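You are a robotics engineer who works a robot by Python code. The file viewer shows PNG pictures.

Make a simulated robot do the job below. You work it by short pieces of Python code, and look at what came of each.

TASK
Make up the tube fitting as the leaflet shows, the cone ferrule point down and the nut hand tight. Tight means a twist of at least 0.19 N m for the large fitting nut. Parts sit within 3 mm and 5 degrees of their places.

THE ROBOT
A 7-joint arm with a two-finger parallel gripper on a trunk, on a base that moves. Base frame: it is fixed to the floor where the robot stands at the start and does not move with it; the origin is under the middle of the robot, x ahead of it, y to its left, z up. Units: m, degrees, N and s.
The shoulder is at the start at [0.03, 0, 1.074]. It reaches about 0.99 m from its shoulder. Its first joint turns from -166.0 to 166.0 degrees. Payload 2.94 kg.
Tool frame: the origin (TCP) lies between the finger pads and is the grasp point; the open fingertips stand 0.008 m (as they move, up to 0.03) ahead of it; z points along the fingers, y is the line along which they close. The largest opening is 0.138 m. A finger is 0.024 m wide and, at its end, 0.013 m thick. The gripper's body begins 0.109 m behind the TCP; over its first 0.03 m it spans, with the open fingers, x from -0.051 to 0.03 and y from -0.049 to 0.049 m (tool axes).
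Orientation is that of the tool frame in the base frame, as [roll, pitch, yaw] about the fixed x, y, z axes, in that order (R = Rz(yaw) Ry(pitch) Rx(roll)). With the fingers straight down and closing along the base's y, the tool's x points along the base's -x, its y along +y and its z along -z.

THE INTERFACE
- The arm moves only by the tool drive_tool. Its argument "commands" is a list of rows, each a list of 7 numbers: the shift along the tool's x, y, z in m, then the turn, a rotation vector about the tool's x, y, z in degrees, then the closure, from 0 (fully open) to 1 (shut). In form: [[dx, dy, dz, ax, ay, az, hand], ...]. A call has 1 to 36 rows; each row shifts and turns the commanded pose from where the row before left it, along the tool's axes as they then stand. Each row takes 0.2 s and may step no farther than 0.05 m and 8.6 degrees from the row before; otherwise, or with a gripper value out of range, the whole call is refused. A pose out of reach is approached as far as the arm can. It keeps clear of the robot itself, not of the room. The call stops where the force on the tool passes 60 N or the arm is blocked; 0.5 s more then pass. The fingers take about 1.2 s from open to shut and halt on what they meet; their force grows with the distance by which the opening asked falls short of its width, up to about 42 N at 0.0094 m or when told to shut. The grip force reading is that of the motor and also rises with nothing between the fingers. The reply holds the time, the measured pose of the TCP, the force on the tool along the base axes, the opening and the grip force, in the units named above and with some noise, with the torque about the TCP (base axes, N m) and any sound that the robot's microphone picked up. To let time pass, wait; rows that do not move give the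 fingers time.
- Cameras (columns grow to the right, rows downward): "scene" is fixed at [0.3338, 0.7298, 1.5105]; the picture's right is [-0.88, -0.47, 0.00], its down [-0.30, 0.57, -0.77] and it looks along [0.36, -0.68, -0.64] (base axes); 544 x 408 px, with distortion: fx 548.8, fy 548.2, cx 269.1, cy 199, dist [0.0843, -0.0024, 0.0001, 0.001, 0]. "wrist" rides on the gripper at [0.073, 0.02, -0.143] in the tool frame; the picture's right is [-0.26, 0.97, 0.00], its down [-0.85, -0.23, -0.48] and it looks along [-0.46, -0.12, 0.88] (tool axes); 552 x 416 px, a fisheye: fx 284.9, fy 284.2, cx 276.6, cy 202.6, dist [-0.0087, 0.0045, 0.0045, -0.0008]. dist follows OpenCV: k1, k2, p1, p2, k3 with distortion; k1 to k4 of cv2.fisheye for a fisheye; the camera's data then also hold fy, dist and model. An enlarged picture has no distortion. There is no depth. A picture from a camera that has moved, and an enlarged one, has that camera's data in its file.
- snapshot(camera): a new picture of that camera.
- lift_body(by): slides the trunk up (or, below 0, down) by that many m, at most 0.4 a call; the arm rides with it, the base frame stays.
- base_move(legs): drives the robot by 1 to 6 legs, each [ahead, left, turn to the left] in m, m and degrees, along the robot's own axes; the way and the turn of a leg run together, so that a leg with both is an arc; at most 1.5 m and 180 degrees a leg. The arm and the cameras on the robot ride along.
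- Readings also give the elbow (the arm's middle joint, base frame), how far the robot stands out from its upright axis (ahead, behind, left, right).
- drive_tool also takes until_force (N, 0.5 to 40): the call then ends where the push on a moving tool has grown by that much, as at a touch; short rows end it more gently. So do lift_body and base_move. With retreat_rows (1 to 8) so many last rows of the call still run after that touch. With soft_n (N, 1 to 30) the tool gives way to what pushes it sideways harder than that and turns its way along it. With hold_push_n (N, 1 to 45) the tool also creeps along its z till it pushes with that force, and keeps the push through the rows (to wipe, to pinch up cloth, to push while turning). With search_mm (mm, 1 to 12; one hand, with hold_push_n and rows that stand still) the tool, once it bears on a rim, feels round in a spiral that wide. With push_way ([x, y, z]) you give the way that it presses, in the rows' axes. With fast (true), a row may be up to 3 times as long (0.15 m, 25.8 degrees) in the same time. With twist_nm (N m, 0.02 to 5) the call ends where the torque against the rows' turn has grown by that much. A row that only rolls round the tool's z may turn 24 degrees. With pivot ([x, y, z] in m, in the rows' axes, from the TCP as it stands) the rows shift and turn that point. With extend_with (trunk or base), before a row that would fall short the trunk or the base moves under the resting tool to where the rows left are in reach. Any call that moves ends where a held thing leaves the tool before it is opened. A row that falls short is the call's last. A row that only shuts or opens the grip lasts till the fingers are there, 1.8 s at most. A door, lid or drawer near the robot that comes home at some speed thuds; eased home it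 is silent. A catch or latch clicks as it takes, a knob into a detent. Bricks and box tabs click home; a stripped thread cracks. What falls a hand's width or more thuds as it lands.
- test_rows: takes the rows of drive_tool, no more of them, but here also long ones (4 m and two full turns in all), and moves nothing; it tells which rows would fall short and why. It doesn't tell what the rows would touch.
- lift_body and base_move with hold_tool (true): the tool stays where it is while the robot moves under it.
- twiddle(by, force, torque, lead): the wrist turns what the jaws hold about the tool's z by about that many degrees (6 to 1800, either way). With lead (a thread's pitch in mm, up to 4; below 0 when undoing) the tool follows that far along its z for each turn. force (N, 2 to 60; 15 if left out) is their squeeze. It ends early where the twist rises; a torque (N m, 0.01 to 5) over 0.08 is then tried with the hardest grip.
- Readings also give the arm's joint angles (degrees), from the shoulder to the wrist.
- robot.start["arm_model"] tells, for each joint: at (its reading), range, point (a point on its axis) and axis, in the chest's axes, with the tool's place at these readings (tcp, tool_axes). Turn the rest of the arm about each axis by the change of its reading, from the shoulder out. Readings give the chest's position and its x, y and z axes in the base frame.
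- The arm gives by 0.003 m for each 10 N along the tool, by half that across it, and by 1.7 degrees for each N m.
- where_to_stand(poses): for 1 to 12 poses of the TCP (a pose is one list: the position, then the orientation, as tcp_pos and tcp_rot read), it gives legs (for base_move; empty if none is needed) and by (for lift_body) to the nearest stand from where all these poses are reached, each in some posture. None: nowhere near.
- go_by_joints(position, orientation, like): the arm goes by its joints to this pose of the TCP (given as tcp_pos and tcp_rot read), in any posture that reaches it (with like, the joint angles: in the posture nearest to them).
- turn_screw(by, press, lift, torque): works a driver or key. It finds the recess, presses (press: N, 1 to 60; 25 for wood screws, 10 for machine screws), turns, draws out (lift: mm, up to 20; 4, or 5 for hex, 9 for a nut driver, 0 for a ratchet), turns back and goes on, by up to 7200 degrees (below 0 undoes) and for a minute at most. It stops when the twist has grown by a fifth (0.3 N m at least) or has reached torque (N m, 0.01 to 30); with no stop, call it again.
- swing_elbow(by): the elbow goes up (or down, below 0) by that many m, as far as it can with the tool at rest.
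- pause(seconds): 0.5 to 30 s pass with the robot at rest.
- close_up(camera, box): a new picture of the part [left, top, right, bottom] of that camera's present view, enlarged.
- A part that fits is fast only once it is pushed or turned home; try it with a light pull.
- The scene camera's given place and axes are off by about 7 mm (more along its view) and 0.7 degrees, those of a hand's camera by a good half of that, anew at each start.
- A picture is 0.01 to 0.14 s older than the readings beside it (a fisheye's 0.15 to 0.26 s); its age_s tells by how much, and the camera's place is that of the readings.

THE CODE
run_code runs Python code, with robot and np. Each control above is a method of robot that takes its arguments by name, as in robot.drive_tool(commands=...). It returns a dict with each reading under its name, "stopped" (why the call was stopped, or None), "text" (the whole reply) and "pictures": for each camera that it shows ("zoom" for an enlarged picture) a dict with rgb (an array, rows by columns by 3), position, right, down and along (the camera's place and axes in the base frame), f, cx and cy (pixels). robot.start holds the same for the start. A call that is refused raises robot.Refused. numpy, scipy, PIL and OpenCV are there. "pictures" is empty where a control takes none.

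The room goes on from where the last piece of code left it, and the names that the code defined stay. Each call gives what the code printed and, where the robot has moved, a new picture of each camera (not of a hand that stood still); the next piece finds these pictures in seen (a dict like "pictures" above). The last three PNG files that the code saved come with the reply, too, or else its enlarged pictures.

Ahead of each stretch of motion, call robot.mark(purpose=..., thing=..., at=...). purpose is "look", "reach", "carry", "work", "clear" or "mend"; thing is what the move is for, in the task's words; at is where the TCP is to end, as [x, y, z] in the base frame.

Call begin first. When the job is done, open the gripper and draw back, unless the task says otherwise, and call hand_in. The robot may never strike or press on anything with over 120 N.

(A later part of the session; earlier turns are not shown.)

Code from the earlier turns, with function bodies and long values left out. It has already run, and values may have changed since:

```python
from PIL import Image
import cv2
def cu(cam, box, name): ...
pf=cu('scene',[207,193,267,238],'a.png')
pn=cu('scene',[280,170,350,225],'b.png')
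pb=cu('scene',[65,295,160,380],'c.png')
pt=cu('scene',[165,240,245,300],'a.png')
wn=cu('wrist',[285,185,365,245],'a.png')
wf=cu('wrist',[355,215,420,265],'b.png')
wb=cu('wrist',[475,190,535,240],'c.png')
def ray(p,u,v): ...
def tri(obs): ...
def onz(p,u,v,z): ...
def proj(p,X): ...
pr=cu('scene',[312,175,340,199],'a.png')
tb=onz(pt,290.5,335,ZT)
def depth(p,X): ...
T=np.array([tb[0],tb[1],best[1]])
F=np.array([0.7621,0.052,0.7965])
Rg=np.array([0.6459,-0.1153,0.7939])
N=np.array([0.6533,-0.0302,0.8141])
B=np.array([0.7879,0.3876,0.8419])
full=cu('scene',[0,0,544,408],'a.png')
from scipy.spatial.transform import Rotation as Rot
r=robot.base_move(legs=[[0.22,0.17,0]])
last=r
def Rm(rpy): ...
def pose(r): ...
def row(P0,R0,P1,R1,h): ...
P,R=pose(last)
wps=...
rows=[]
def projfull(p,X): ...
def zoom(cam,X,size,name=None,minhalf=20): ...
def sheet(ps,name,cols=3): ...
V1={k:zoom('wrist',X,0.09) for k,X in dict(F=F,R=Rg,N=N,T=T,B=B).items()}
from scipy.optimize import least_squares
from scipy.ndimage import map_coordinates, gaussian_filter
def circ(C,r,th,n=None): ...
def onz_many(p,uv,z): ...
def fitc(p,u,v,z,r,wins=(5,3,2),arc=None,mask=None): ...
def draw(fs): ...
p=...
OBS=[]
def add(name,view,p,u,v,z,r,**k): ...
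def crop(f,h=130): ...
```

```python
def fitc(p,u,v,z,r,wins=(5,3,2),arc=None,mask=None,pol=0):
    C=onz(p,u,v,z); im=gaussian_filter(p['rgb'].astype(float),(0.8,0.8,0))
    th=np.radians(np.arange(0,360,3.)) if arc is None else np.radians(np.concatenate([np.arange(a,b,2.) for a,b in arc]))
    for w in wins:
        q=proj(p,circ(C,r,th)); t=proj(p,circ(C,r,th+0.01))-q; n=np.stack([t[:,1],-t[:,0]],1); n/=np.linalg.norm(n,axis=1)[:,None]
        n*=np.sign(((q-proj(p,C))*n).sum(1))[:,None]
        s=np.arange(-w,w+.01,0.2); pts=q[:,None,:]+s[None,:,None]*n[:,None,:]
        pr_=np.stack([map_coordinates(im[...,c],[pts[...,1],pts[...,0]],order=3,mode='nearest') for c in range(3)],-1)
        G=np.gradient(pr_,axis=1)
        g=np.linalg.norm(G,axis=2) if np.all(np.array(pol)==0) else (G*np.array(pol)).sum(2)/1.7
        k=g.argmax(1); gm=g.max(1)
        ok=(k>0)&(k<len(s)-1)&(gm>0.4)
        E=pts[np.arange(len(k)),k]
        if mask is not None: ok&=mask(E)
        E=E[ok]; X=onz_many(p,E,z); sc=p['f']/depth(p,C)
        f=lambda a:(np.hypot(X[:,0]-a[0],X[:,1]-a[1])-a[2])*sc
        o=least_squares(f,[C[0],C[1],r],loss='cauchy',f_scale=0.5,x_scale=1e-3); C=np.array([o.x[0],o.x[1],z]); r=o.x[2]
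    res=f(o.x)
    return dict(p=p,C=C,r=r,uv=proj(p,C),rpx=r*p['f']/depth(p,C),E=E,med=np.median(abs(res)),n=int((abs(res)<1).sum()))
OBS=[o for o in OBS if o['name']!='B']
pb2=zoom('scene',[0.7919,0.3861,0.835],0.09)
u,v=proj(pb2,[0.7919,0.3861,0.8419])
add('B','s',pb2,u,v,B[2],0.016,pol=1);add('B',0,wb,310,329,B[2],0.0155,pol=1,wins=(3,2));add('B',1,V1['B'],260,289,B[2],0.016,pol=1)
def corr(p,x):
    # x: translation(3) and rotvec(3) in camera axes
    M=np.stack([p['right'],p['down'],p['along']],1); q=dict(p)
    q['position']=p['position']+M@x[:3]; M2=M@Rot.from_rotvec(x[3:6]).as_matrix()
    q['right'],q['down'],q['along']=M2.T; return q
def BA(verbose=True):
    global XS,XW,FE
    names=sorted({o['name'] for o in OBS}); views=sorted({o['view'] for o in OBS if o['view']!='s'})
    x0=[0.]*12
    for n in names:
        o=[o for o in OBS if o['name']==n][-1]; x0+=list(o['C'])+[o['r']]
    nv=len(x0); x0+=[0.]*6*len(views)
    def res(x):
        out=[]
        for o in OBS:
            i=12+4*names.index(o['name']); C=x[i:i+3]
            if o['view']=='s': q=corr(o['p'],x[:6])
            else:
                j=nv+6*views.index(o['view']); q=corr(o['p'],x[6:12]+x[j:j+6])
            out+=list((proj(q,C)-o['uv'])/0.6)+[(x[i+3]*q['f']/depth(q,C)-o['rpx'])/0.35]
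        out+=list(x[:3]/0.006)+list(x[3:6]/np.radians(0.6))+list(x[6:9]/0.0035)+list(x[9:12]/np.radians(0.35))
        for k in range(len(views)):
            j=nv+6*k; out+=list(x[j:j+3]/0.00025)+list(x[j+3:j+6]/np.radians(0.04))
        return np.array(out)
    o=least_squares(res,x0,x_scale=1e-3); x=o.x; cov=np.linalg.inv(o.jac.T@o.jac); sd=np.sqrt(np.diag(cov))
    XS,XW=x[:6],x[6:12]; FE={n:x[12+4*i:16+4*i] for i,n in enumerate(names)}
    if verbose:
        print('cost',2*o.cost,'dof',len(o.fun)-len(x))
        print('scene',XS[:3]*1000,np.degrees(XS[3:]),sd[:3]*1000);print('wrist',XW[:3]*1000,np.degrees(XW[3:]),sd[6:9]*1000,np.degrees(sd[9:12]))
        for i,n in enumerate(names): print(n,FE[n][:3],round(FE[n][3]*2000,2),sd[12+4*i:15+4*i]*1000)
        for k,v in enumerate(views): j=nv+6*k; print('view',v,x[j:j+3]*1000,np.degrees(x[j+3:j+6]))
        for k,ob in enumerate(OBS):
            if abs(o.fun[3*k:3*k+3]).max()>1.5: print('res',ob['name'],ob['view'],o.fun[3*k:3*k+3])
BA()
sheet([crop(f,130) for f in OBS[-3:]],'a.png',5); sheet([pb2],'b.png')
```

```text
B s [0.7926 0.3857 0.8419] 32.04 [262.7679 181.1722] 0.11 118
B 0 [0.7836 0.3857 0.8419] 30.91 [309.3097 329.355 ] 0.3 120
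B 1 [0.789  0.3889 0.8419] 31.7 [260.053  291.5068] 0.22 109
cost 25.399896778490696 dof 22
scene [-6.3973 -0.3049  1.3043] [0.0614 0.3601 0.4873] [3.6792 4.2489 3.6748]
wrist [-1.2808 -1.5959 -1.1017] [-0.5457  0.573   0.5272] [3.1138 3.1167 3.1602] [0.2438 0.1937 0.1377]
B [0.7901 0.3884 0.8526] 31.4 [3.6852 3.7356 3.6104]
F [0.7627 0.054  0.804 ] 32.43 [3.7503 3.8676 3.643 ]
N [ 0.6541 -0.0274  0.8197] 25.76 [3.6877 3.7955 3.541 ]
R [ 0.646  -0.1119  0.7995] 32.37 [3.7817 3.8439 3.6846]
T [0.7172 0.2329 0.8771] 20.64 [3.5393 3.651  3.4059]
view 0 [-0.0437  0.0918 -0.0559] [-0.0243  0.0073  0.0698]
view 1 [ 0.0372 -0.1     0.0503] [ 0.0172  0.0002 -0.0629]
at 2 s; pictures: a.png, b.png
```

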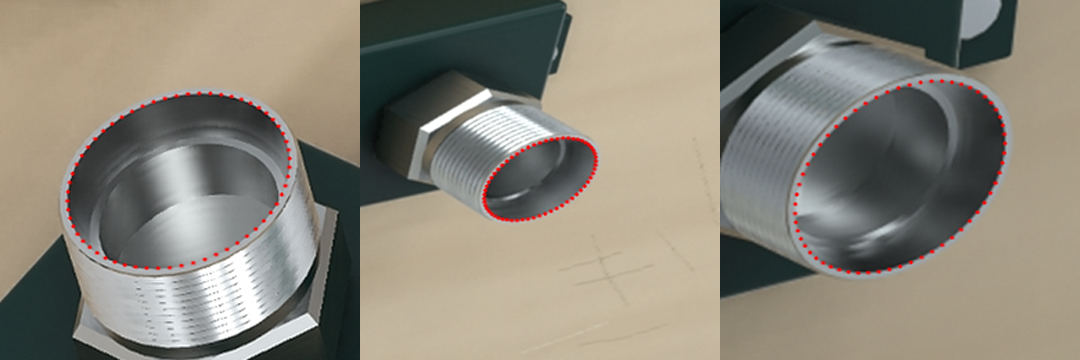

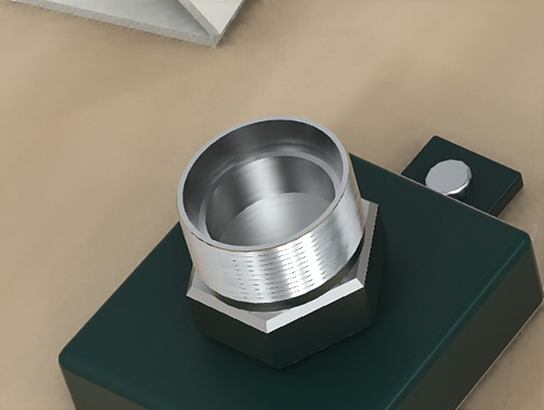

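```python
P1,R1=pose(last)
fl=zoom('wrist',P1+R1@[0,-0.069,-0.015],0.075); fr=zoom('wrist',P1+R1@[0,0.069,-0.015],0.075)
sl=zoom('scene',P1+R1@[0,-0.069,-0.015],0.09); sr=zoom('scene',P1+R1@[0,0.069,-0.015],0.09)
sheet([fl,fr],'a.png');sheet([sl,sr],'b.png')
```

```text
at 2 s; pictures: a.png, b.png
```

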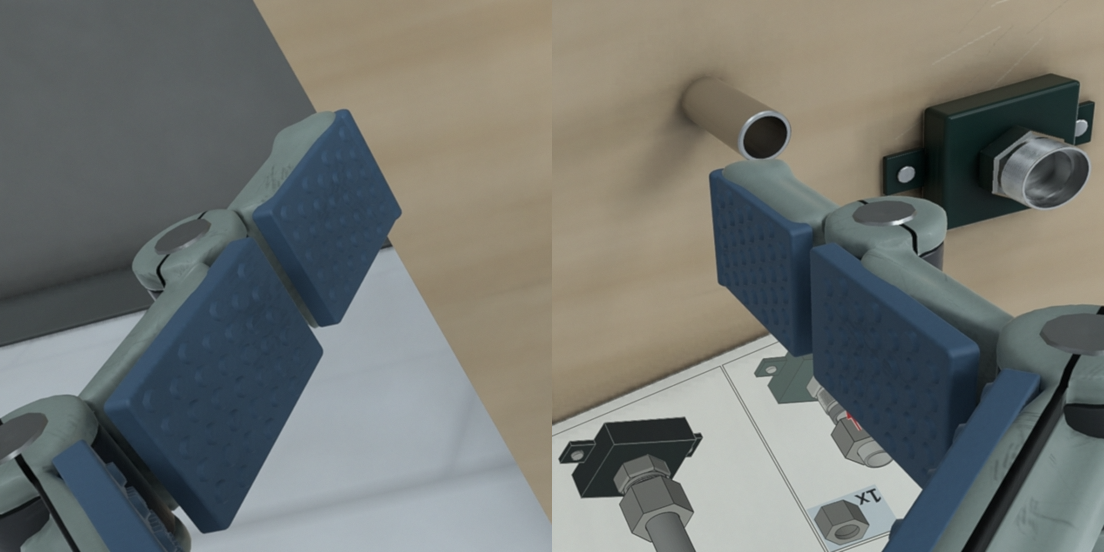

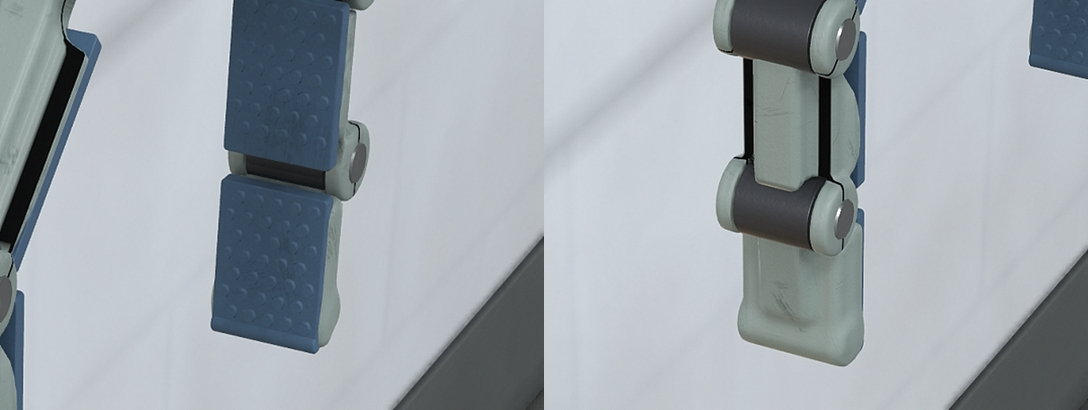

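```python
def cc(p): return corr(p,XS if p['cam']=='scene' else XW)
def totool(X,r=None):
    P,R=pose(r or last); return R.T@(np.array(X)-P)
for zt in (0.004,0.008,0.012):
  print(zt)
  for p,u,v in [(fl,348,110),(fl,402,213),(fr,158,172),(fr,166,283)]:
    print('  ',totool(onz(cc(p),u,v,P1[2]-zt))*1000)
for a,b in [((348,110),(318,353)),((402,213),(211,329)),((268,204),(327,202)),((336,325),(222,180))]:
    X,e=tri([(cc(fl),*a),(cc(sl),*b)]); print(totool(X)*1000,np.array(e)*1000)
```

```text
0.004
   [ 15.8456 -62.5949   4.    ]
   [ -6.2615 -62.8295   4.    ]
   [15.1181 66.2869  4.    ]
   [-7.2831 65.9324  4.    ]
0.008
   [ 14.2295 -64.8372   8.    ]
   [ -8.4817 -65.0782   8.    ]
   [13.4821 67.5658  8.    ]
   [-9.5311 67.2016  8.    ]
0.012
   [ 12.6134 -67.0795  12.    ]
   [-10.7018 -67.3269  12.    ]
   [11.8461 68.8447 12.    ]
   [-11.7792  68.4709  12.    ]
[ 12.6878 -68.4256  14.2511] [0.9445 0.9445]
[-11.4048 -68.5769  14.2844] [0.5021 0.5021]
[ 13.3309 -68.8604 -18.7245] [0.1752 0.1752]
[-11.0791 -70.1555 -18.2662] [0.2766 0.2766]
at 2 s; pictures: none, as the robot has not moved
```

```python
TIPS=[(fl,348,110,1,-1),(fl,402,213,-1,-1),(fr,158,172,1,1),(fr,166,283,-1,1)]
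def BA(verbose=True):
    global XS,XW,FE,XV
    names=sorted({o['name'] for o in OBS}); views=sorted({o['view'] for o in OBS if o['view']!='s'})
    x0=[0.]*12
    for n in names:
        o=[o for o in OBS if o['name']==n][-1]; x0+=list(o['C'])+[o['r']]
    nv=len(x0); x0+=[0.]*6*len(views)+[0.0117,0.0683]
    def res(x):
        out=[]
        for o in OBS:
            i=12+4*names.index(o['name']); C=x[i:i+3]
            if o['view']=='s': q=corr(o['p'],x[:6])
            else:
                j=nv+6*views.index(o['view']); q=corr(o['p'],x[6:12]+x[j:j+6])
            out+=list((proj(q,C)-o['uv'])/0.6)+[(x[i+3]*q['f']/depth(q,C)-o['rpx'])/0.35]
        out+=list(x[:3]/0.006)+list(x[3:6]/np.radians(0.7))+list(x[6:9]/0.004)+list(x[9:12]/np.radians(0.45))
        for k in range(len(views)):
            j=nv+6*k; out+=list(x[j:j+3]/0.00025)+list(x[j+3:j+6]/np.radians(0.05))
        for p,u,v,sx,sy in TIPS:
            j=nv+6*views.index(1)
            out+=list((proj(corr(p,x[6:12]),P1+R1@[sx*x[-2],sy*x[-1],0.008])-[u-.5,v-.5])/1.5)
        out+=[(x[-2]-0.0117)/0.0003,(x[-1]-0.0683)/0.0006]
        return np.array(out)
    o=least_squares(res,x0,x_scale=1e-3); x=o.x; cov=np.linalg.inv(o.jac.T@o.jac); sd=np.sqrt(np.diag(cov))
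    XS,XW=x[:6],x[6:12]; FE={n:x[12+4*i:16+4*i] for i,n in enumerate(names)}; XV={v:x[nv+6*k:nv+6*k+6] for k,v in enumerate(views)}
    if verbose:
        print('cost',2*o.cost,'dof',len(o.fun)-len(x),x[-2:])
        print('scene',XS[:3]*1000,np.degrees(XS[3:]),sd[:3]*1000);print('wrist',XW[:3]*1000,np.degrees(XW[3:]),sd[6:9]*1000,np.degrees(sd[9:12]))
        for i,n in enumerate(names): print(n,FE[n][:3],round(FE[n][3]*2000,2),sd[12+4*i:15+4*i]*1000)
        for k,v in enumerate(views): j=nv+6*k; print('view',v,x[j:j+3]*1000,np.degrees(x[j+3:j+6]))
        for k,ob in enumerate(OBS):
            if abs(o.fun[3*k:3*k+3]).max()>2: print('res',ob['name'],ob['view'],o.fun[3*k:3*k+3])
BA()
from scipy.spatial.transform import Slerp
HAND=0.0
def clo(w): return float(np.clip(1-w/0.138,0,1))
def Ryaw(d=0): return Rm([180,0,180+d])
def plan(wps,R1=None,h=None,step=0.04,blend=0.04,hspan=(0,0.7),rspan=(0,0.85),nmin=2,start=None):
    P0,R0=start or pose(last); R1=R0 if R1 is None else R1; h=HAND if h is None else h
    pts=[P0]+[np.array(w,float) for w in wps]; path=[pts[0]]
    for i in range(1,len(pts)-1):
        a,b,c=pts[i-1:i+2]; la,lc=np.linalg.norm(a-b),np.linalg.norm(c-b)
        A=b+(a-b)*min(blend/la,0.5); C=b+(c-b)*min(blend/lc,0.5)
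        path+=[(1-t)**2*A+2*t*(1-t)*b+t*t*C for t in np.linspace(0,1,12)]
    path.append(pts[-1]); path=np.array(path); s=np.r_[0,np.cumsum(np.linalg.norm(np.diff(path,axis=0),axis=1))]
    ang=Rot.from_matrix(R0.T@R1).magnitude()*180/np.pi
    n=max(nmin,int(np.ceil(1.5*s[-1]/step)),int(np.ceil(1.5*ang/8/(rspan[1]-rspan[0]))))
    sl=Slerp([0,1],Rot.from_matrix([R0,R1])); rows=[];Pp,Rp=P0,R0
    for k in range(1,n+1):
        t=k/n; e=t*t*(3-2*t); Pk=np.array([np.interp(e*s[-1],s,path[:,j]) for j in range(3)])
        Rk=sl(np.clip((e-rspan[0])/(rspan[1]-rspan[0]),0,1)).as_matrix()
        hk=HAND+(h-HAND)*np.clip((t-hspan[0])/(hspan[1]-hspan[0]),0,1)
        rows.append(row(Pp,Rp,Pk,Rk,hk));Pp,Rp=Pk,Rk
    return rows
def drive(rows,**k):
    global last,HAND
    r=robot.drive_tool(commands=[[float(a) for a in x] for x in rows],**k); last=r; HAND=rows[-1][6]; show(r); return r
def show(r):
    print('\n'.join(l for l in r['text'].split('\n') if not l.startswith(('elbow','trunk','robot x','stands','chest'))))
tgt=[FE['T'][0],FE['T'][1],FE['T'][2]+0.06]
robot.mark(purpose="reach",thing="tube",at=[FE['T'][0],FE['T'][1],FE['T'][2]-0.003])
drive(plan([[tgt[0]-0.005,tgt[1]-0.01,tgt[2]+0.05],tgt],Ryaw(0),clo(0.055),blend=0.08))
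```

```text
cost 24.005587587342987 dof 30 [0.0117 0.0681]
scene [-3.9143  0.3514  1.2719] [0.376  0.1894 0.4702] [2.8411 3.9817 2.843 ]
wrist [-1.3317  0.1216 -4.5527] [-0.8322  0.4873  0.3041] [0.726  0.7461 1.3713] [0.2364 0.2021 0.0928]
B [0.7903 0.3868 0.8567] 31.35 [1.8233 1.6536 2.1419]
F [0.7641 0.0526 0.8093] 32.38 [1.6542 1.4793 1.7423]
N [ 0.6558 -0.0289  0.8248] 25.73 [1.4461 1.2734 1.6423]
R [ 0.648  -0.1135  0.8048] 32.34 [1.5365 1.342  1.7822]
T [0.7178 0.2314 0.8815] 20.6 [1.4401 1.2989 1.7356]
view 0 [-0.077   0.1254 -0.028 ] [-0.0478 -0.0089  0.0926]
view 1 [ 0.0727 -0.13    0.0233] [ 0.0397  0.0131 -0.0694]
clock: 5.0
tcp_pos: [0.7182, 0.2313, 0.9402]
tcp_rot: [-179.9, -0.1, 179.8]
force: [-0.2, -0.2, -0.1]
torque: [0.0, -0.01, 0.02]
grip_width: 0.0549
finger_force: 0.1
joint angles: [0.3, 23.0, 10.0, 103.8, -5.0, 53.8, 12.0]
joints allow a turn about the tool's z of: [210.0, -230.0]
at 5 s; pictures: scene, wrist
```

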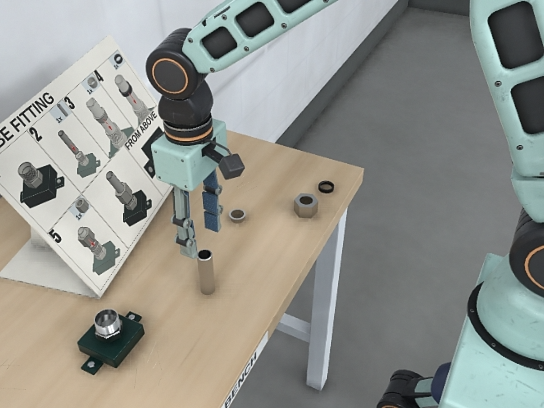

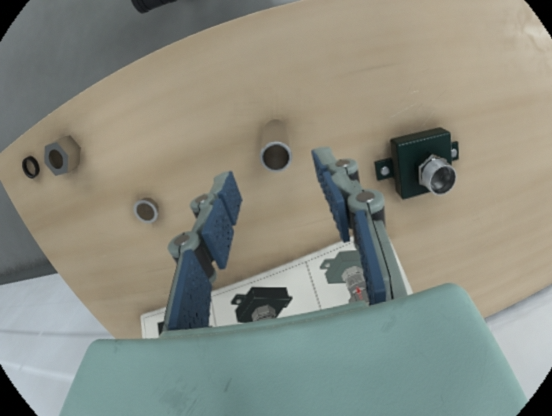

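```python
POL={'B':1,'T':1,'F':0,'N':0,'R':0}
def observe(view,names,size=0.06,wins=(9,4,2)):
    out=[]
    for n in names:
        p=zoom('wrist',FE[n][:3],size); u,v=proj(cc(p),FE[n][:3])
        r0=FE[n][3]*depth(p,onz(p,u,v,FE[n][2]))/depth(cc(p),FE[n][:3])
        out.append(add(n,view,p,u,v,FE[n][2],r0,pol=POL.get(n,1),wins=wins)); print('   pred',u,v)
    return out
fs=observe(2,'TBFN')
BA()
P2,R2=pose(last)
g=zoom('wrist',P2+R2@[0,0,0.02],0.09); gs=zoom('scene',P2+R2@[0,0,0.03],0.11)
sheet([draw(f) for f in fs],'a.png',2); sheet([g,gs],'b.png')
```

```text
T 2 [0.7142 0.2322 0.8815] 20.09 [273.4339 254.0937] 0.13 120
   pred 269.28085669774936 261.98525161510685
B 2 [0.783  0.3824 0.8567] 30.22 [221.4999 240.6986] 0.42 111
   pred 218.74553275350638 249.7642321623437
F 2 [0.7596 0.0558 0.8093] 31.93 [292.7165 240.0738] 0.34 118
   pred 290.9920585894456 242.28757977890416
N 2 [ 0.6537 -0.0266  0.8248] 25.7 [303.5425 274.1137] 0.37 119
   pred 302.5762892019434 275.1199984821303
cost 33.39069153008441 dof 42 [0.0117 0.0681]
scene [-4.2762  1.5476  0.4207] [0.3915 0.2238 0.408 ] [2.2151 2.7249 1.9375]
wrist [-1.54    0.5688 -4.5698] [-0.6878  0.5428  0.3042] [0.3007 0.4194 1.3648] [0.1282 0.0765 0.0834]
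B [0.7895 0.3877 0.8561] 31.34 [0.8185 0.5269 1.4428]
F [0.7635 0.0532 0.8086] 32.45 [0.8637 0.4582 1.3593]
N [ 0.6552 -0.0285  0.8242] 25.85 [0.8812 0.4382 1.3384]
R [ 0.6474 -0.1131  0.8043] 32.35 [1.0012 0.4739 1.4184]
T [0.7172 0.2322 0.8807] 20.66 [0.7133 0.3681 1.3334]
view 0 [-0.1274  0.1423 -0.0563] [-0.0619 -0.0184  0.0548]
view 1 [ 0.1368 -0.1992  0.0839] [ 0.0467  0.017  -0.1118]
view 2 [-0.0164  0.0533 -0.0324] [0.0093 0.0059 0.0821]
at 5 s; pictures: a.png, b.png
```

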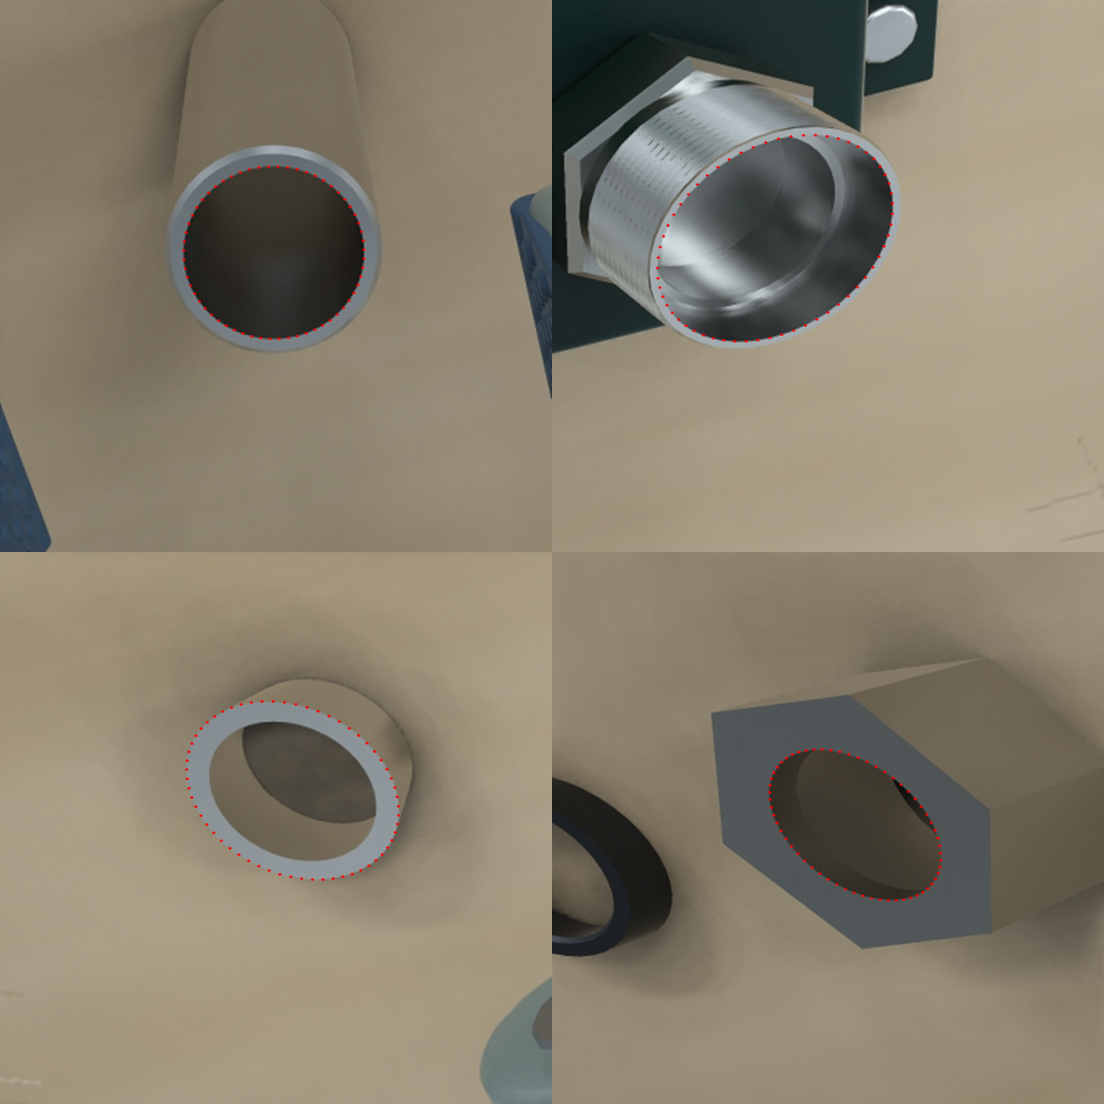

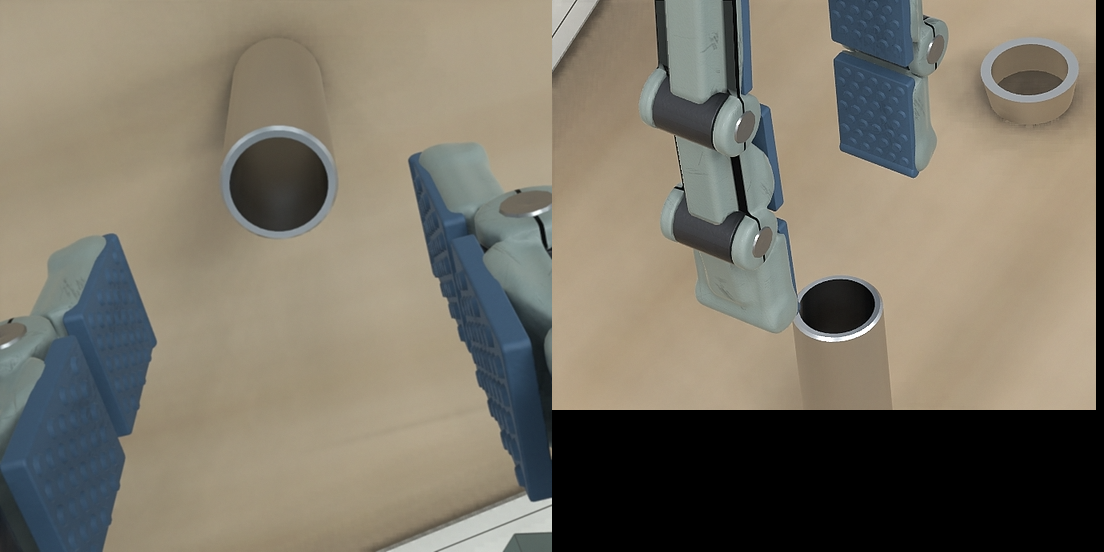

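```python
def tipfit(p,pts,r=None):
    P,R=pose(r or last); q=cc(p)
    f=lambda x:np.concatenate([proj(q,P+R@[sx*0.0117+x[2],sy*x[0]+x[3],x[1]])-[u-.5,v-.5] for u,v,sx,sy in pts]+[[x[2]/0.0002,x[3]/0.0002]])
    o=least_squares(f,[0.027,0.027,0,0],x_scale=1e-3); print('half-open, ext, dx, dy',o.x*1000,o.fun)
tipfit(g,[(116,235,1,-1),(157,343,-1,-1),(408,158,1,1),(434,275,-1,1)])
for a,b in [((116,235),(917-552,177)),((157,343),(839-552,149))]:
    X,e=tri([(cc(g),*a),(cc(gs),*b)]); print(totool(X)*1000,np.array(e)*1000)
def zfit(p,C,r,pts,z0):
    q=cc(p); pts=np.array(pts,float)
    f=lambda z:np.linalg.norm(onz_many(q,pts,z[0])[:,:2]-C[:2],axis=1)-r
    return least_squares(f,[z0],x_scale=1e-3).x[0]
print('table by ring',zfit(pr,FE['R'],FE['R'][3],[(280,304.5)],0.796))
print('table by tube',zfit(pt,FE['T'],0.0125,[(288,374)],0.796))
ff=fitc(cc(pf),273.8,189.2,FE['F'][2],0.0127);print('ferr ID',ff['r']*2000,ff['med'])
print('table by ferrule',zfit(pf,FE['F'],ff['r'],[(280,191)],0.796))
print('tube OD',107*depth(cc(pt),FE['T'][:3])/pt['f'])
print('bore top',zfit(pb2,FE['B'],0.0127,[(280,154)],0.85),'bore bottom',zfit(pb2,FE['B'],0.0127,[(290,192)],0.835))
print('nut lip',zfit(pn,FE['N'],FE['N'][3],[(205,208)],0.82))
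q=zoom('scene',FE['B'][:3]-[0,0,0.012],0.06); sheet([cv2.resize(q['rgb'],None,fx=2,fy=2,interpolation=cv2.INTER_CUBIC)],'a.png')
sheet([cv2.resize(wb['rgb'][230:380,190:370],None,fx=5,fy=5,interpolation=cv2.INTER_CUBIC)],'b.png')
```

```text
half-open, ext, dx, dy [26.8373 26.2125 -0.0989 -0.0006] [-0.2677 -1.3453  0.0775  0.6623  0.1029 -0.37   -0.0264  0.7457 -0.4945
 -0.003 ]
[  9.7858 -28.5131  31.8651] [0.6142 0.6142]
[-14.5384 -28.2015  31.7461] [0.0163 0.0163]
table by ring 0.7962631915598681
table by tube 0.7970204021119789
ferr ID 25.59066642726803 0.199472227081655
table by ferrule 0.7969825371052853
tube OD 0.02510349623477218
bore top 0.8489115128737136 bore bottom 0.8366076663061341
nut lip 0.819147001866856
at 5 s; pictures: a.png, b.png
```

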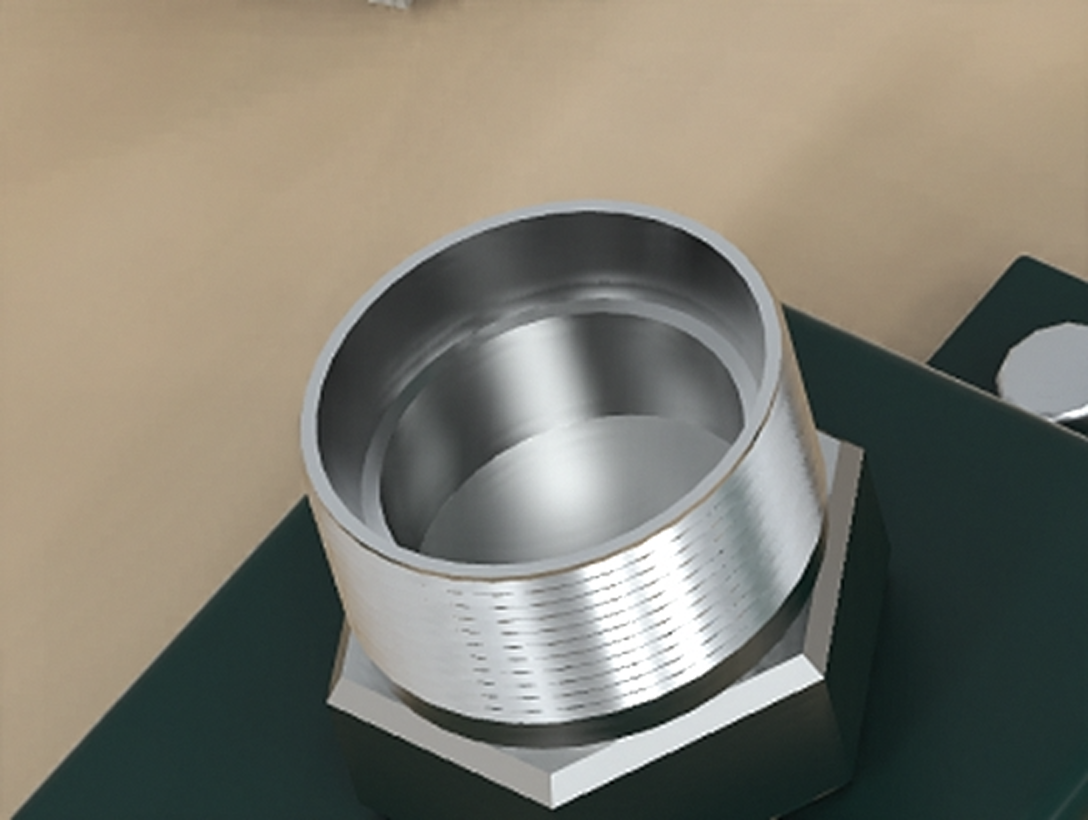

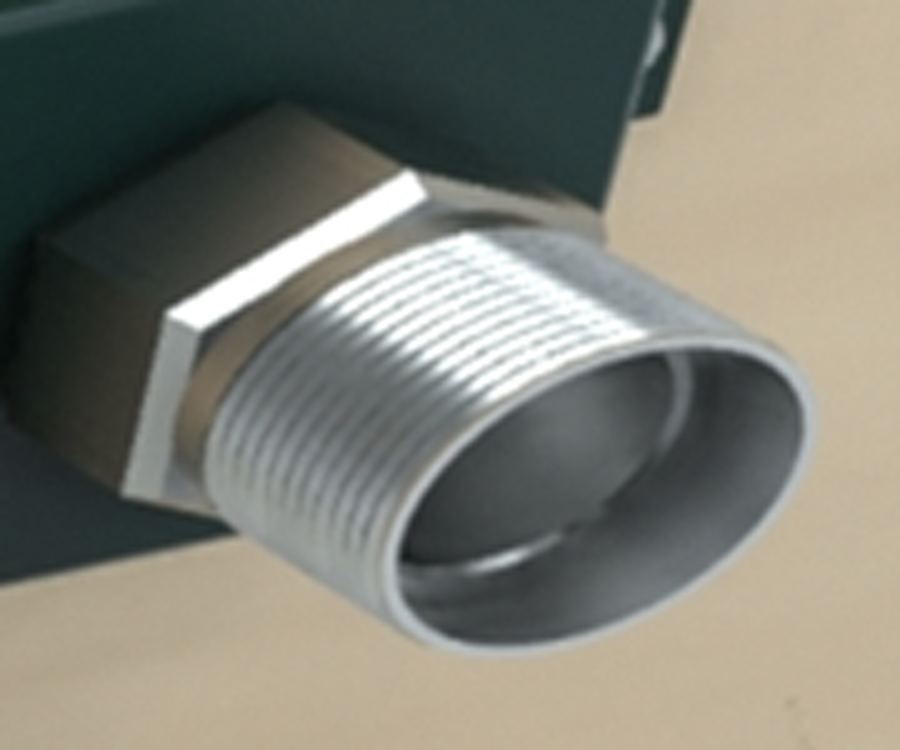

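```python
ZT=0.797
tg=np.array([FE['T'][0],FE['T'][1],FE['T'][2]-0.001])
robot.mark(purpose="reach",thing="tube",at=list(tg))
rows=plan([tg],Ryaw(0),clo(0.038),step=0.02,hspan=(0,1))
rows+=[[0,0,0,0,0,0,clo(0.018)]]
drive(rows)
fs=observe(3,'B')
q=zoom('wrist',FE['T'][:3]-[0,0,0.025],0.075); qs=zoom('scene',FE['T'][:3]-[0,0,0.04],0.1)
u,v=proj(cc(q),FE['T'][:3]); ft=fitc(cc(q),u,v,FE['T'][2],FE['T'][3],wins=(10,4,2),pol=1); print(ft['C'],ft['r']*2000,ft['med'],totool(ft['C'])*1000)
sheet([draw(ft),qs,draw(fs[0])],'a.png')
```

```text
clock: 7.0
tcp_pos: [0.7154, 0.2335, 0.8818]
tcp_rot: [179.9, -0.2, -179.9]
force: [0.0, 0.8, 0.2]
torque: [-0.02, 0.0, 0.0]
grip_width: 0.0181
finger_force: 0.0
joint angles: [-0.2, 28.3, 9.3, 107.0, -6.0, 45.3, 12.5]
joints allow a turn about the tool's z of: [210.0, -230.0]
B 3 [0.7821 0.3819 0.8561] 30.47 [205.5241 236.2079] 0.64 37
   pred 204.4805490286867 240.5170708502598
[0.7168 0.2329 0.8807] 21.33340507667571 0.768391620976333 [-1.4095 -0.5647  1.0474]
at 7 s; pictures: scene, wrist, a.png
```

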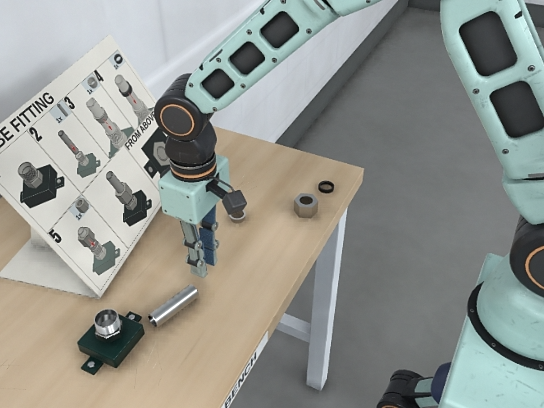

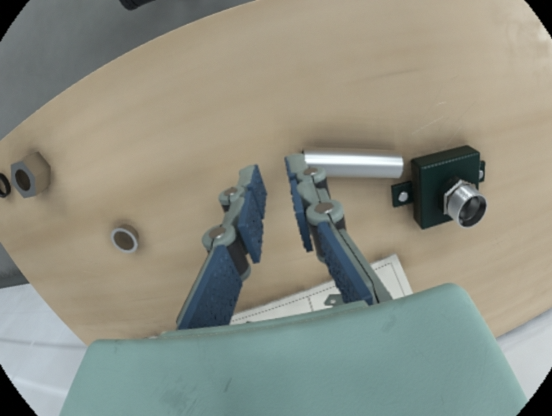

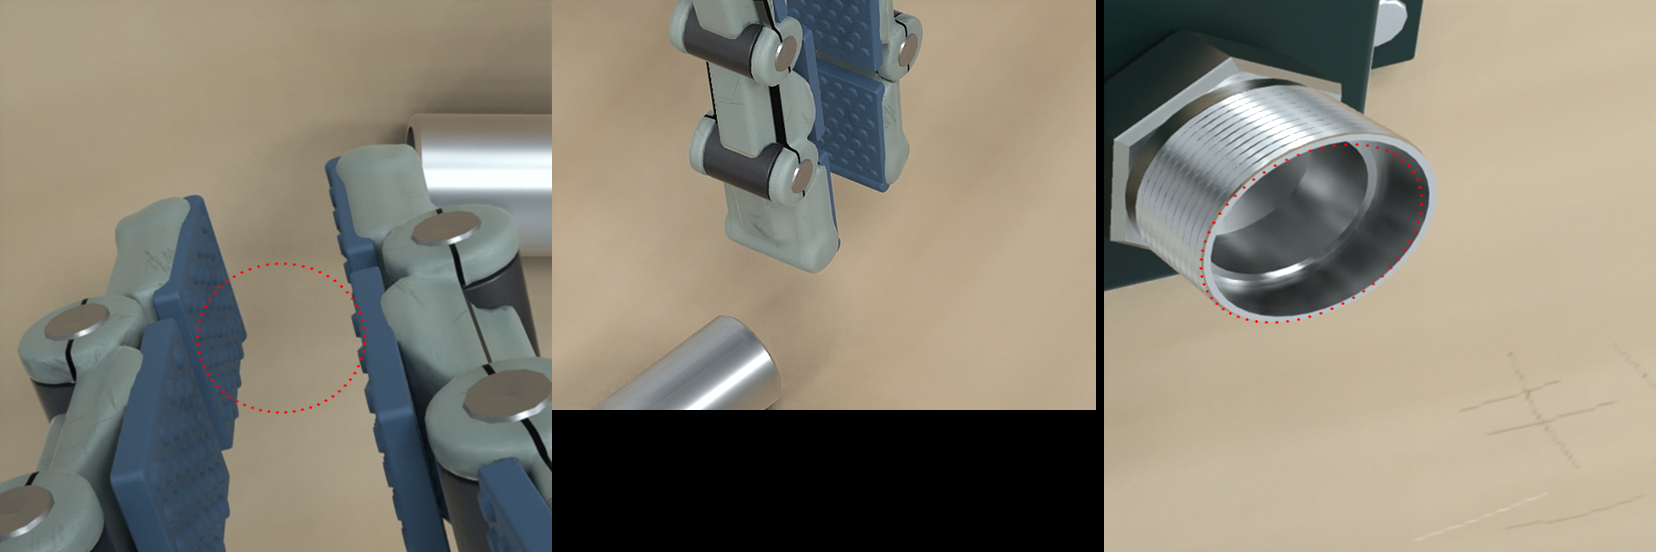

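```python
OBS=[o for o in OBS if o['view']!=3]
print(last['text']); print(last['stopped']); print(np.array(rows))
a=zoom('wrist',[0.725,0.29,0.81],0.13); b=zoom('scene',[0.725,0.29,0.81],0.13)
import time; time.sleep(1)
a2=zoom('wrist',[0.725,0.29,0.81],0.13); b2=zoom('scene',[0.725,0.29,0.81],0.13)
sheet([a,b,a2,b2],'a.png',2)
print(list(last['pictures'].keys()))
if last['pictures']: sheet(list(last['pictures'].values()),'b.png')
```

```text
clock: 7.0
tcp_pos: [0.7154, 0.2335, 0.8818]
tcp_rot: [179.9, -0.2, -179.9]
force: [0.0, 0.8, 0.2]
torque: [-0.02, 0.0, 0.0]
grip_width: 0.0181
finger_force: 0.0
joint angles: [-0.2, 28.3, 9.3, 107.0, -6.0, 45.3, 12.5]
elbow: [0.4499, 0.1742, 1.3752]
joints allow a turn about the tool's z of: [210.0, -230.0]
trunk travel left (down, up): [-0.295, 0.159]
robot x, y, heading: [0.2193, 0.1696, 0.1]
stands out: [0.548, 0.283, 0.283, 0.283]
chest position: [0.2207, 0.1701, 1.0759]
chest axes: [[1.0, -0.0015, 0.0], [0.0015, 1.0, 0.0], [0.0, 0.0, 1.0]]
None
[[ 0.0001  0.0001  0.0063 -0.0122 -0.0123 -0.0245  0.6261]
 [ 0.0002  0.0002  0.015  -0.0291 -0.0292 -0.0583  0.6507]
 [ 0.0003  0.0003  0.0179 -0.0348 -0.0349 -0.0696  0.6754]
 [ 0.0002  0.0002  0.015  -0.0237 -0.0238 -0.0475  0.7   ]
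 [ 0.0001  0.0001  0.0063  0.      0.      0.      0.7246]
 [ 0.      0.      0.      0.      0.      0.      0.8696]]
[]
at 7 s; pictures: a.png
```

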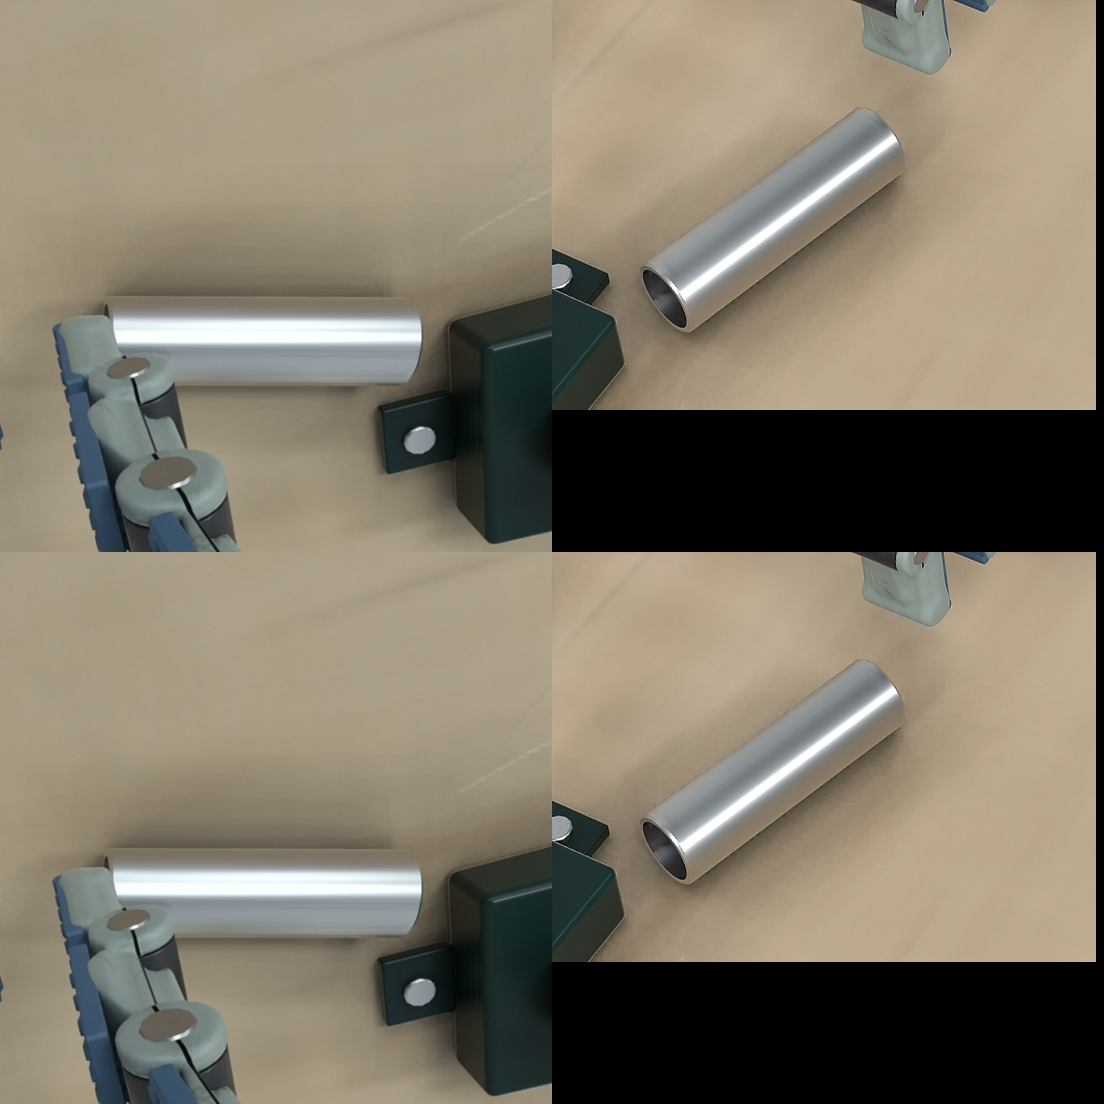

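```python
zc=ZT+0.0125
def cyl_edges(q,C,az,L=0.084,r=0.0125,el=0):
    ax=np.array([np.cos(az)*np.cos(el),np.sin(az)*np.cos(el),np.sin(el)])
    return ax,[circ2(C+s*L/2*ax,r,ax) for s in(-1,1)]
def circ2(C,r,n,N=72):
    a=np.cross(n,[0.3,0.5,0.81]);a/=np.linalg.norm(a);b=np.cross(n,a);th=np.linspace(0,2*np.pi,N,endpoint=False)
    return C+r*(np.cos(th)[:,None]*a+np.sin(th)[:,None]*b)
def linedist(q,u,v,C,ax):
    o,d=ray(q,u,v); n=np.cross(d,ax); n/=np.linalg.norm(n); return abs((C-o)@n)
sil=[(a,120,296),(a,400,298),(a,190,385),(a,400,383),(b,652-552,260),(b,858-552,108),(b,693-552,330),(b,900-552,171)]
def f(x):
    C=np.array([x[0],x[1],x[3]]);ax=np.array([np.cos(x[2]),np.sin(x[2]),0])
    out=[(linedist(cc(p),u,v,C,ax)-0.0125)*3000 for p,u,v in sil]
    out+=list(proj(cc(b),C+0.042*ax)-[664.5-552,297.5])
    out+=[proj(cc(a),circ2(C+0.0412*ax,0.0125,ax))[:,0].max()-422.5,proj(cc(a),circ2(C-0.0418*ax,0.012,ax))[:,0].min()-103]
    return out
o=least_squares(f,[0.74,0.29,1.3,zc],x_scale=[1e-3,1e-3,.01,1e-3],loss='soft_l1'); print(o.x,np.degrees(o.x[2]),o.fun)
TC=np.array([o.x[0],o.x[1],o.x[3]]); TAZ=o.x[2]; TAX=np.array([np.cos(TAZ),np.sin(TAZ),0])
print('ends',TC-0.042*TAX,TC+0.042*TAX,'orig',FE['T'][:3]); d=FE['T'][:3]-TC; print('along',d@TAX,'across',np.cross(TAX,d)[2])
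ims=[]
for p in (a,b):
    im=p['rgb'].copy()
    for c in cyl_edges(cc(p),TC,TAZ)[1]:
        for w in proj(cc(p),c): cv2.circle(im,(int(w[0]*16),int(w[1]*16)),8,(255,0,0),-1,cv2.LINE_AA,4)
    ims.append(im)
sheet(ims,'a.png')
tipfit(q,[(202,197,1,-1),(246,337,-1,-1),(325,163,1,1)])
for u,v in [(283,311),(415,146),(105,226)]: print('block',onz(cc(pb),u,v,0.819))
for u,v in [(97,297),(193,155),(0,276)]: print('leaflet',onz(cc(full|{'cam':'scene'}),u,v,ZT))
```

```text
[0.7401 0.2949 1.2998 0.8107] 74.4722012659018 [ 0.3631 -0.3171 -1.1044 -3.2625 -1.6332  0.0596 -1.2186 -3.8258  3.6053
  0.1472  0.0309  0.8518]
ends [0.7288 0.2545 0.8107] [0.7513 0.3354 0.8107] orig [0.7172 0.2322 0.8807]
along -0.066595924347158 across 0.00517232171965935
half-open, ext, dx, dy [ 8.9371 25.07   -0.2471  0.3552] [-1.5346 -1.6966  0.8027  1.3543 -0.6374 -0.0162 -1.2354  1.7758]
block [0.7535 0.4205 0.819 ]
block [0.756  0.3532 0.819 ]
block [0.8223 0.4219 0.819 ]
leaflet [0.8733 0.3275 0.797 ]
leaflet [ 0.9591 -0.0876  0.797 ]
leaflet [1.0535 0.3681 0.797 ]
at 7 s; pictures: a.png
```

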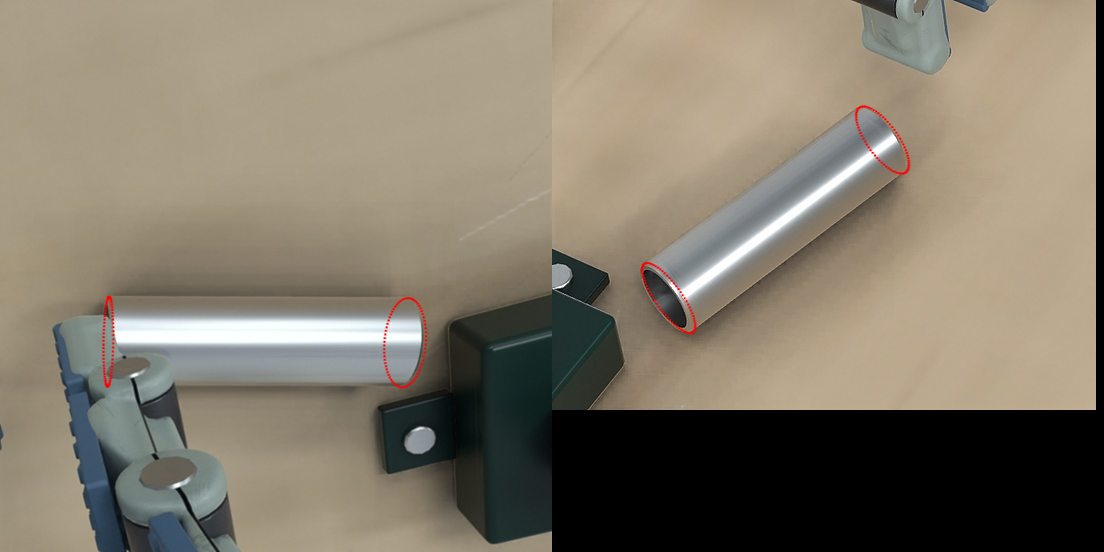

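```python
Zu=np.array([0,0,1.])
AL=np.radians(50)
def Rpick(d,al=AL):
    z=-Zu*np.cos(al)+d*np.sin(al); x=Zu*np.sin(al)+d*np.cos(al); return np.stack([x,np.cross(z,x),z],1)
def Rins(az,be=np.pi/2-AL):
    h=np.array([np.cos(np.radians(az)),np.sin(np.radians(az)),0])
    z=-Zu*np.cos(be)-h*np.sin(be); x=h*np.cos(be)-Zu*np.sin(be); return np.stack([x,np.cross(z,x),z],1)
AM=robot.start['arm_model']
def fk(qd):
    R=np.eye(3);t=np.zeros(3);axs=[];pts=[]
    for i in range(7):
        a=R@np.array(AM['axis'][i]);a/=np.linalg.norm(a);p=R@np.array(AM['point'][i])+t;axs.append(a);pts.append(p)
        Ri=Rot.from_rotvec(a*np.radians(qd[i]-AM['at'][i])).as_matrix(); R=Ri@R; t=Ri@(t-p)+p
    c=np.array(last['chest position'])
    return R@np.array(AM['tcp'])+t+c,R@np.array(AM['tool_axes']).T,np.array(axs),np.array(pts)+c
def simul(rows,q=None):
    q=np.array(last['joint angles'],float) if q is None else q.copy(); P,R=fk(q)[:2]; out=[]
    for r_ in rows:
        P=P+R@np.array(r_[:3]);R=R@Rot.from_rotvec(r_[3:6],degrees=True).as_matrix()
        for it in range(8):
            p,Rr,axs,pts=fk(q);J=np.vstack([np.cross(axs,p-pts).T,axs.T*0.3]);e=np.r_[P-p,0.3*Rot.from_matrix(R@Rr.T).as_rotvec()]
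            q+=np.degrees(J.T@np.linalg.solve(J@J.T+1e-5*np.eye(6),e))
        out.append(q.copy())
    return np.array(out)
Rp=Rpick(TAX); G=TC-0.002*TAX; G[2]=ZT+0.0117; Pp=G-0.0255*Rp[:,2]; Ppre=Pp+[0,0,0.035]-0.02*Rp[:,2]
print(Pp,Ppre)
r1=plan([Ppre],Rp,clo(0.055),rspan=(0,1)); q1=simul(r1); print(len(r1),q1[::3],q1[-1])
print(robot.test_rows(commands=r1)['text'])
for az in (160,180,200,230):
    Ri=Rins(az); Pi=FE['B'][:3]+[0,0,0.044+0.015]-0.0255*Ri[:,2]
    r2=plan([Ppre+[0,0.02,0.1],Pi],Ri,start=(Ppre,Rp),rspan=(0,1)); q2=simul(r2,q1[-1]); print(az,len(r2),q2[-1],'maxstep',abs(np.diff(q2,axis=0)).max(0),'travel',abs(np.diff(q2,axis=0)).sum(0))
    P0,R0=pose(last)
    print(robot.test_rows(commands=[row(P0,R0,Ppre,Rp,.6),row(Ppre,Rp,Pp,Rp,.6),row(Pp,Rp,Ppre,Rp,.6),row(Ppre,Rp,Pi,Ri,.6),row(Pi,Ri,Pi-[0,0,.035],Ri,.6)])['text'])
```

```text
[0.7343 0.2742 0.8251] [0.7302 0.2594 0.8729]
22 [[ -0.0277  28.4206   9.3325 106.8089  -5.5983  45.5184  12.6488]
 [  2.2551  30.0058   9.6729 104.4774  -0.3091  48.2413  14.8525]
 [  6.4369  32.6806  10.0339 101.4755   9.1802  52.1242  19.6923]
 [ 11.7169  35.317   10.4302 100.5238  21.0072  54.5653  26.3251]
 [ 17.3131  37.0805  11.2555 103.0245  33.9404  54.1798  32.7599]
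 [ 22.3732  37.9158  12.745  107.9747  46.7211  51.6402  37.0717]
 [ 26.022   38.2485  14.4726 112.7743  57.1832  48.8879  38.7689]
 [ 27.4041  38.3507  15.302  114.8224  61.6172  47.7121  39.0012]] [ 27.4041  38.3507  15.302  114.8224  61.6172  47.7121  39.0012]
every row is in reach
160 23 [-51.1181  28.4114 -15.8936 110.1115 -55.3942  31.9188 104.065 ] maxstep [6.3682 2.838  3.1183 0.6294 9.4159 2.1021 5.9772] travel [ 78.2788  33.934   31.1309   4.7093 116.6501  18.8683  64.9496]
every row is in reach
180 25 [-62.7936  26.2881 -36.312  119.6055 -53.9006   7.3742  85.9553] maxstep [7.488  2.6228 6.3006 0.5946 8.882  3.4993 5.5483] travel [ 90.0316  33.2796  51.5847   5.3629 115.2203  40.2408  49.4936]
every row is in reach
200 27 [-29.4188  19.8877  -7.3864 123.4474  -6.2868  -3.217    9.7425] maxstep [5.0655 2.3242 4.2662 0.8678 4.6274 4.1239 2.2633] travel [56.7211 25.1902 30.0728  9.4018 67.6621 50.8742 30.4638]
every row is in reach
230 31 [ 27.8209  30.9109  45.4741 117.2204  26.8266   9.904  -68.1129] maxstep [0.5348 1.5911 1.8679 0.394  1.7547 2.9381 5.8091] travel [  7.0268  24.5628  30.1402   4.7947  34.6316  37.8081 106.8561]
every row is in reach
at 7 s; pictures: scene, wrist
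```

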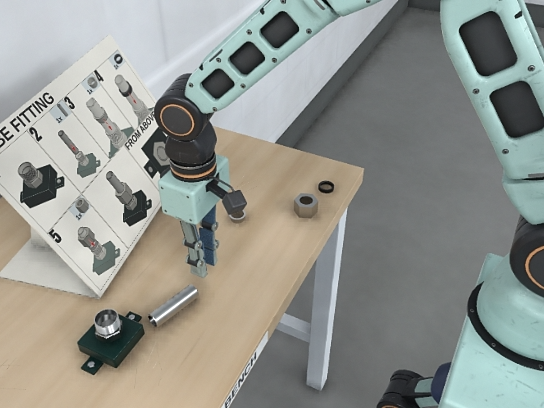

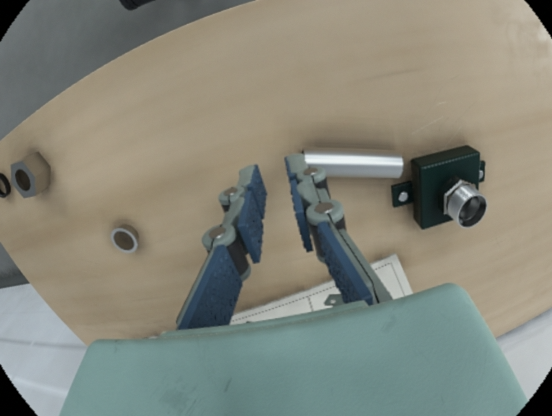

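```python
robot.mark(purpose="mend",thing="tube",at=list(Pp))
drive(plan([Ppre],Rp,clo(0.06),rspan=(0,1),hspan=(0,0.01)))
CMD=(Ppre,Rp)
print('err',(pose(last)[0]-Ppre)*1000,Rot.from_matrix(Rp.T@pose(last)[1]).as_rotvec(degrees=True))
fs=observe(4,'B',wins=(20,8,3,2))
a=zoom('wrist',TC,0.12); b=zoom('scene',TC+[0,0,0.02],0.14)
sheet([draw(fs[0]),a,b],'a.png')
```

```text
clock: 11.9
tcp_pos: [0.7323, 0.2583, 0.8717]
tcp_rot: [179.6, -50.0, 74.8]
force: [0.4, 0.8, 0.4]
torque: [0.02, 0.01, 0.01]
grip_width: 0.0599
finger_force: 0.0
joint angles: [27.0, 38.4, 14.9, 114.7, 62.0, 47.7, 38.6]
joints allow a turn about the tool's z of: [140.0, -310.0]
err [ 2.1155 -1.1256 -1.2468] [-0.1489  0.0007 -0.2107]
B 4 [0.7859 0.3914 0.8561] 31.11 [239.0476 293.3426] 0.47 118
   pred 265.2158104497719 284.4371311638555
at 12 s; pictures: scene, wrist, a.png
```

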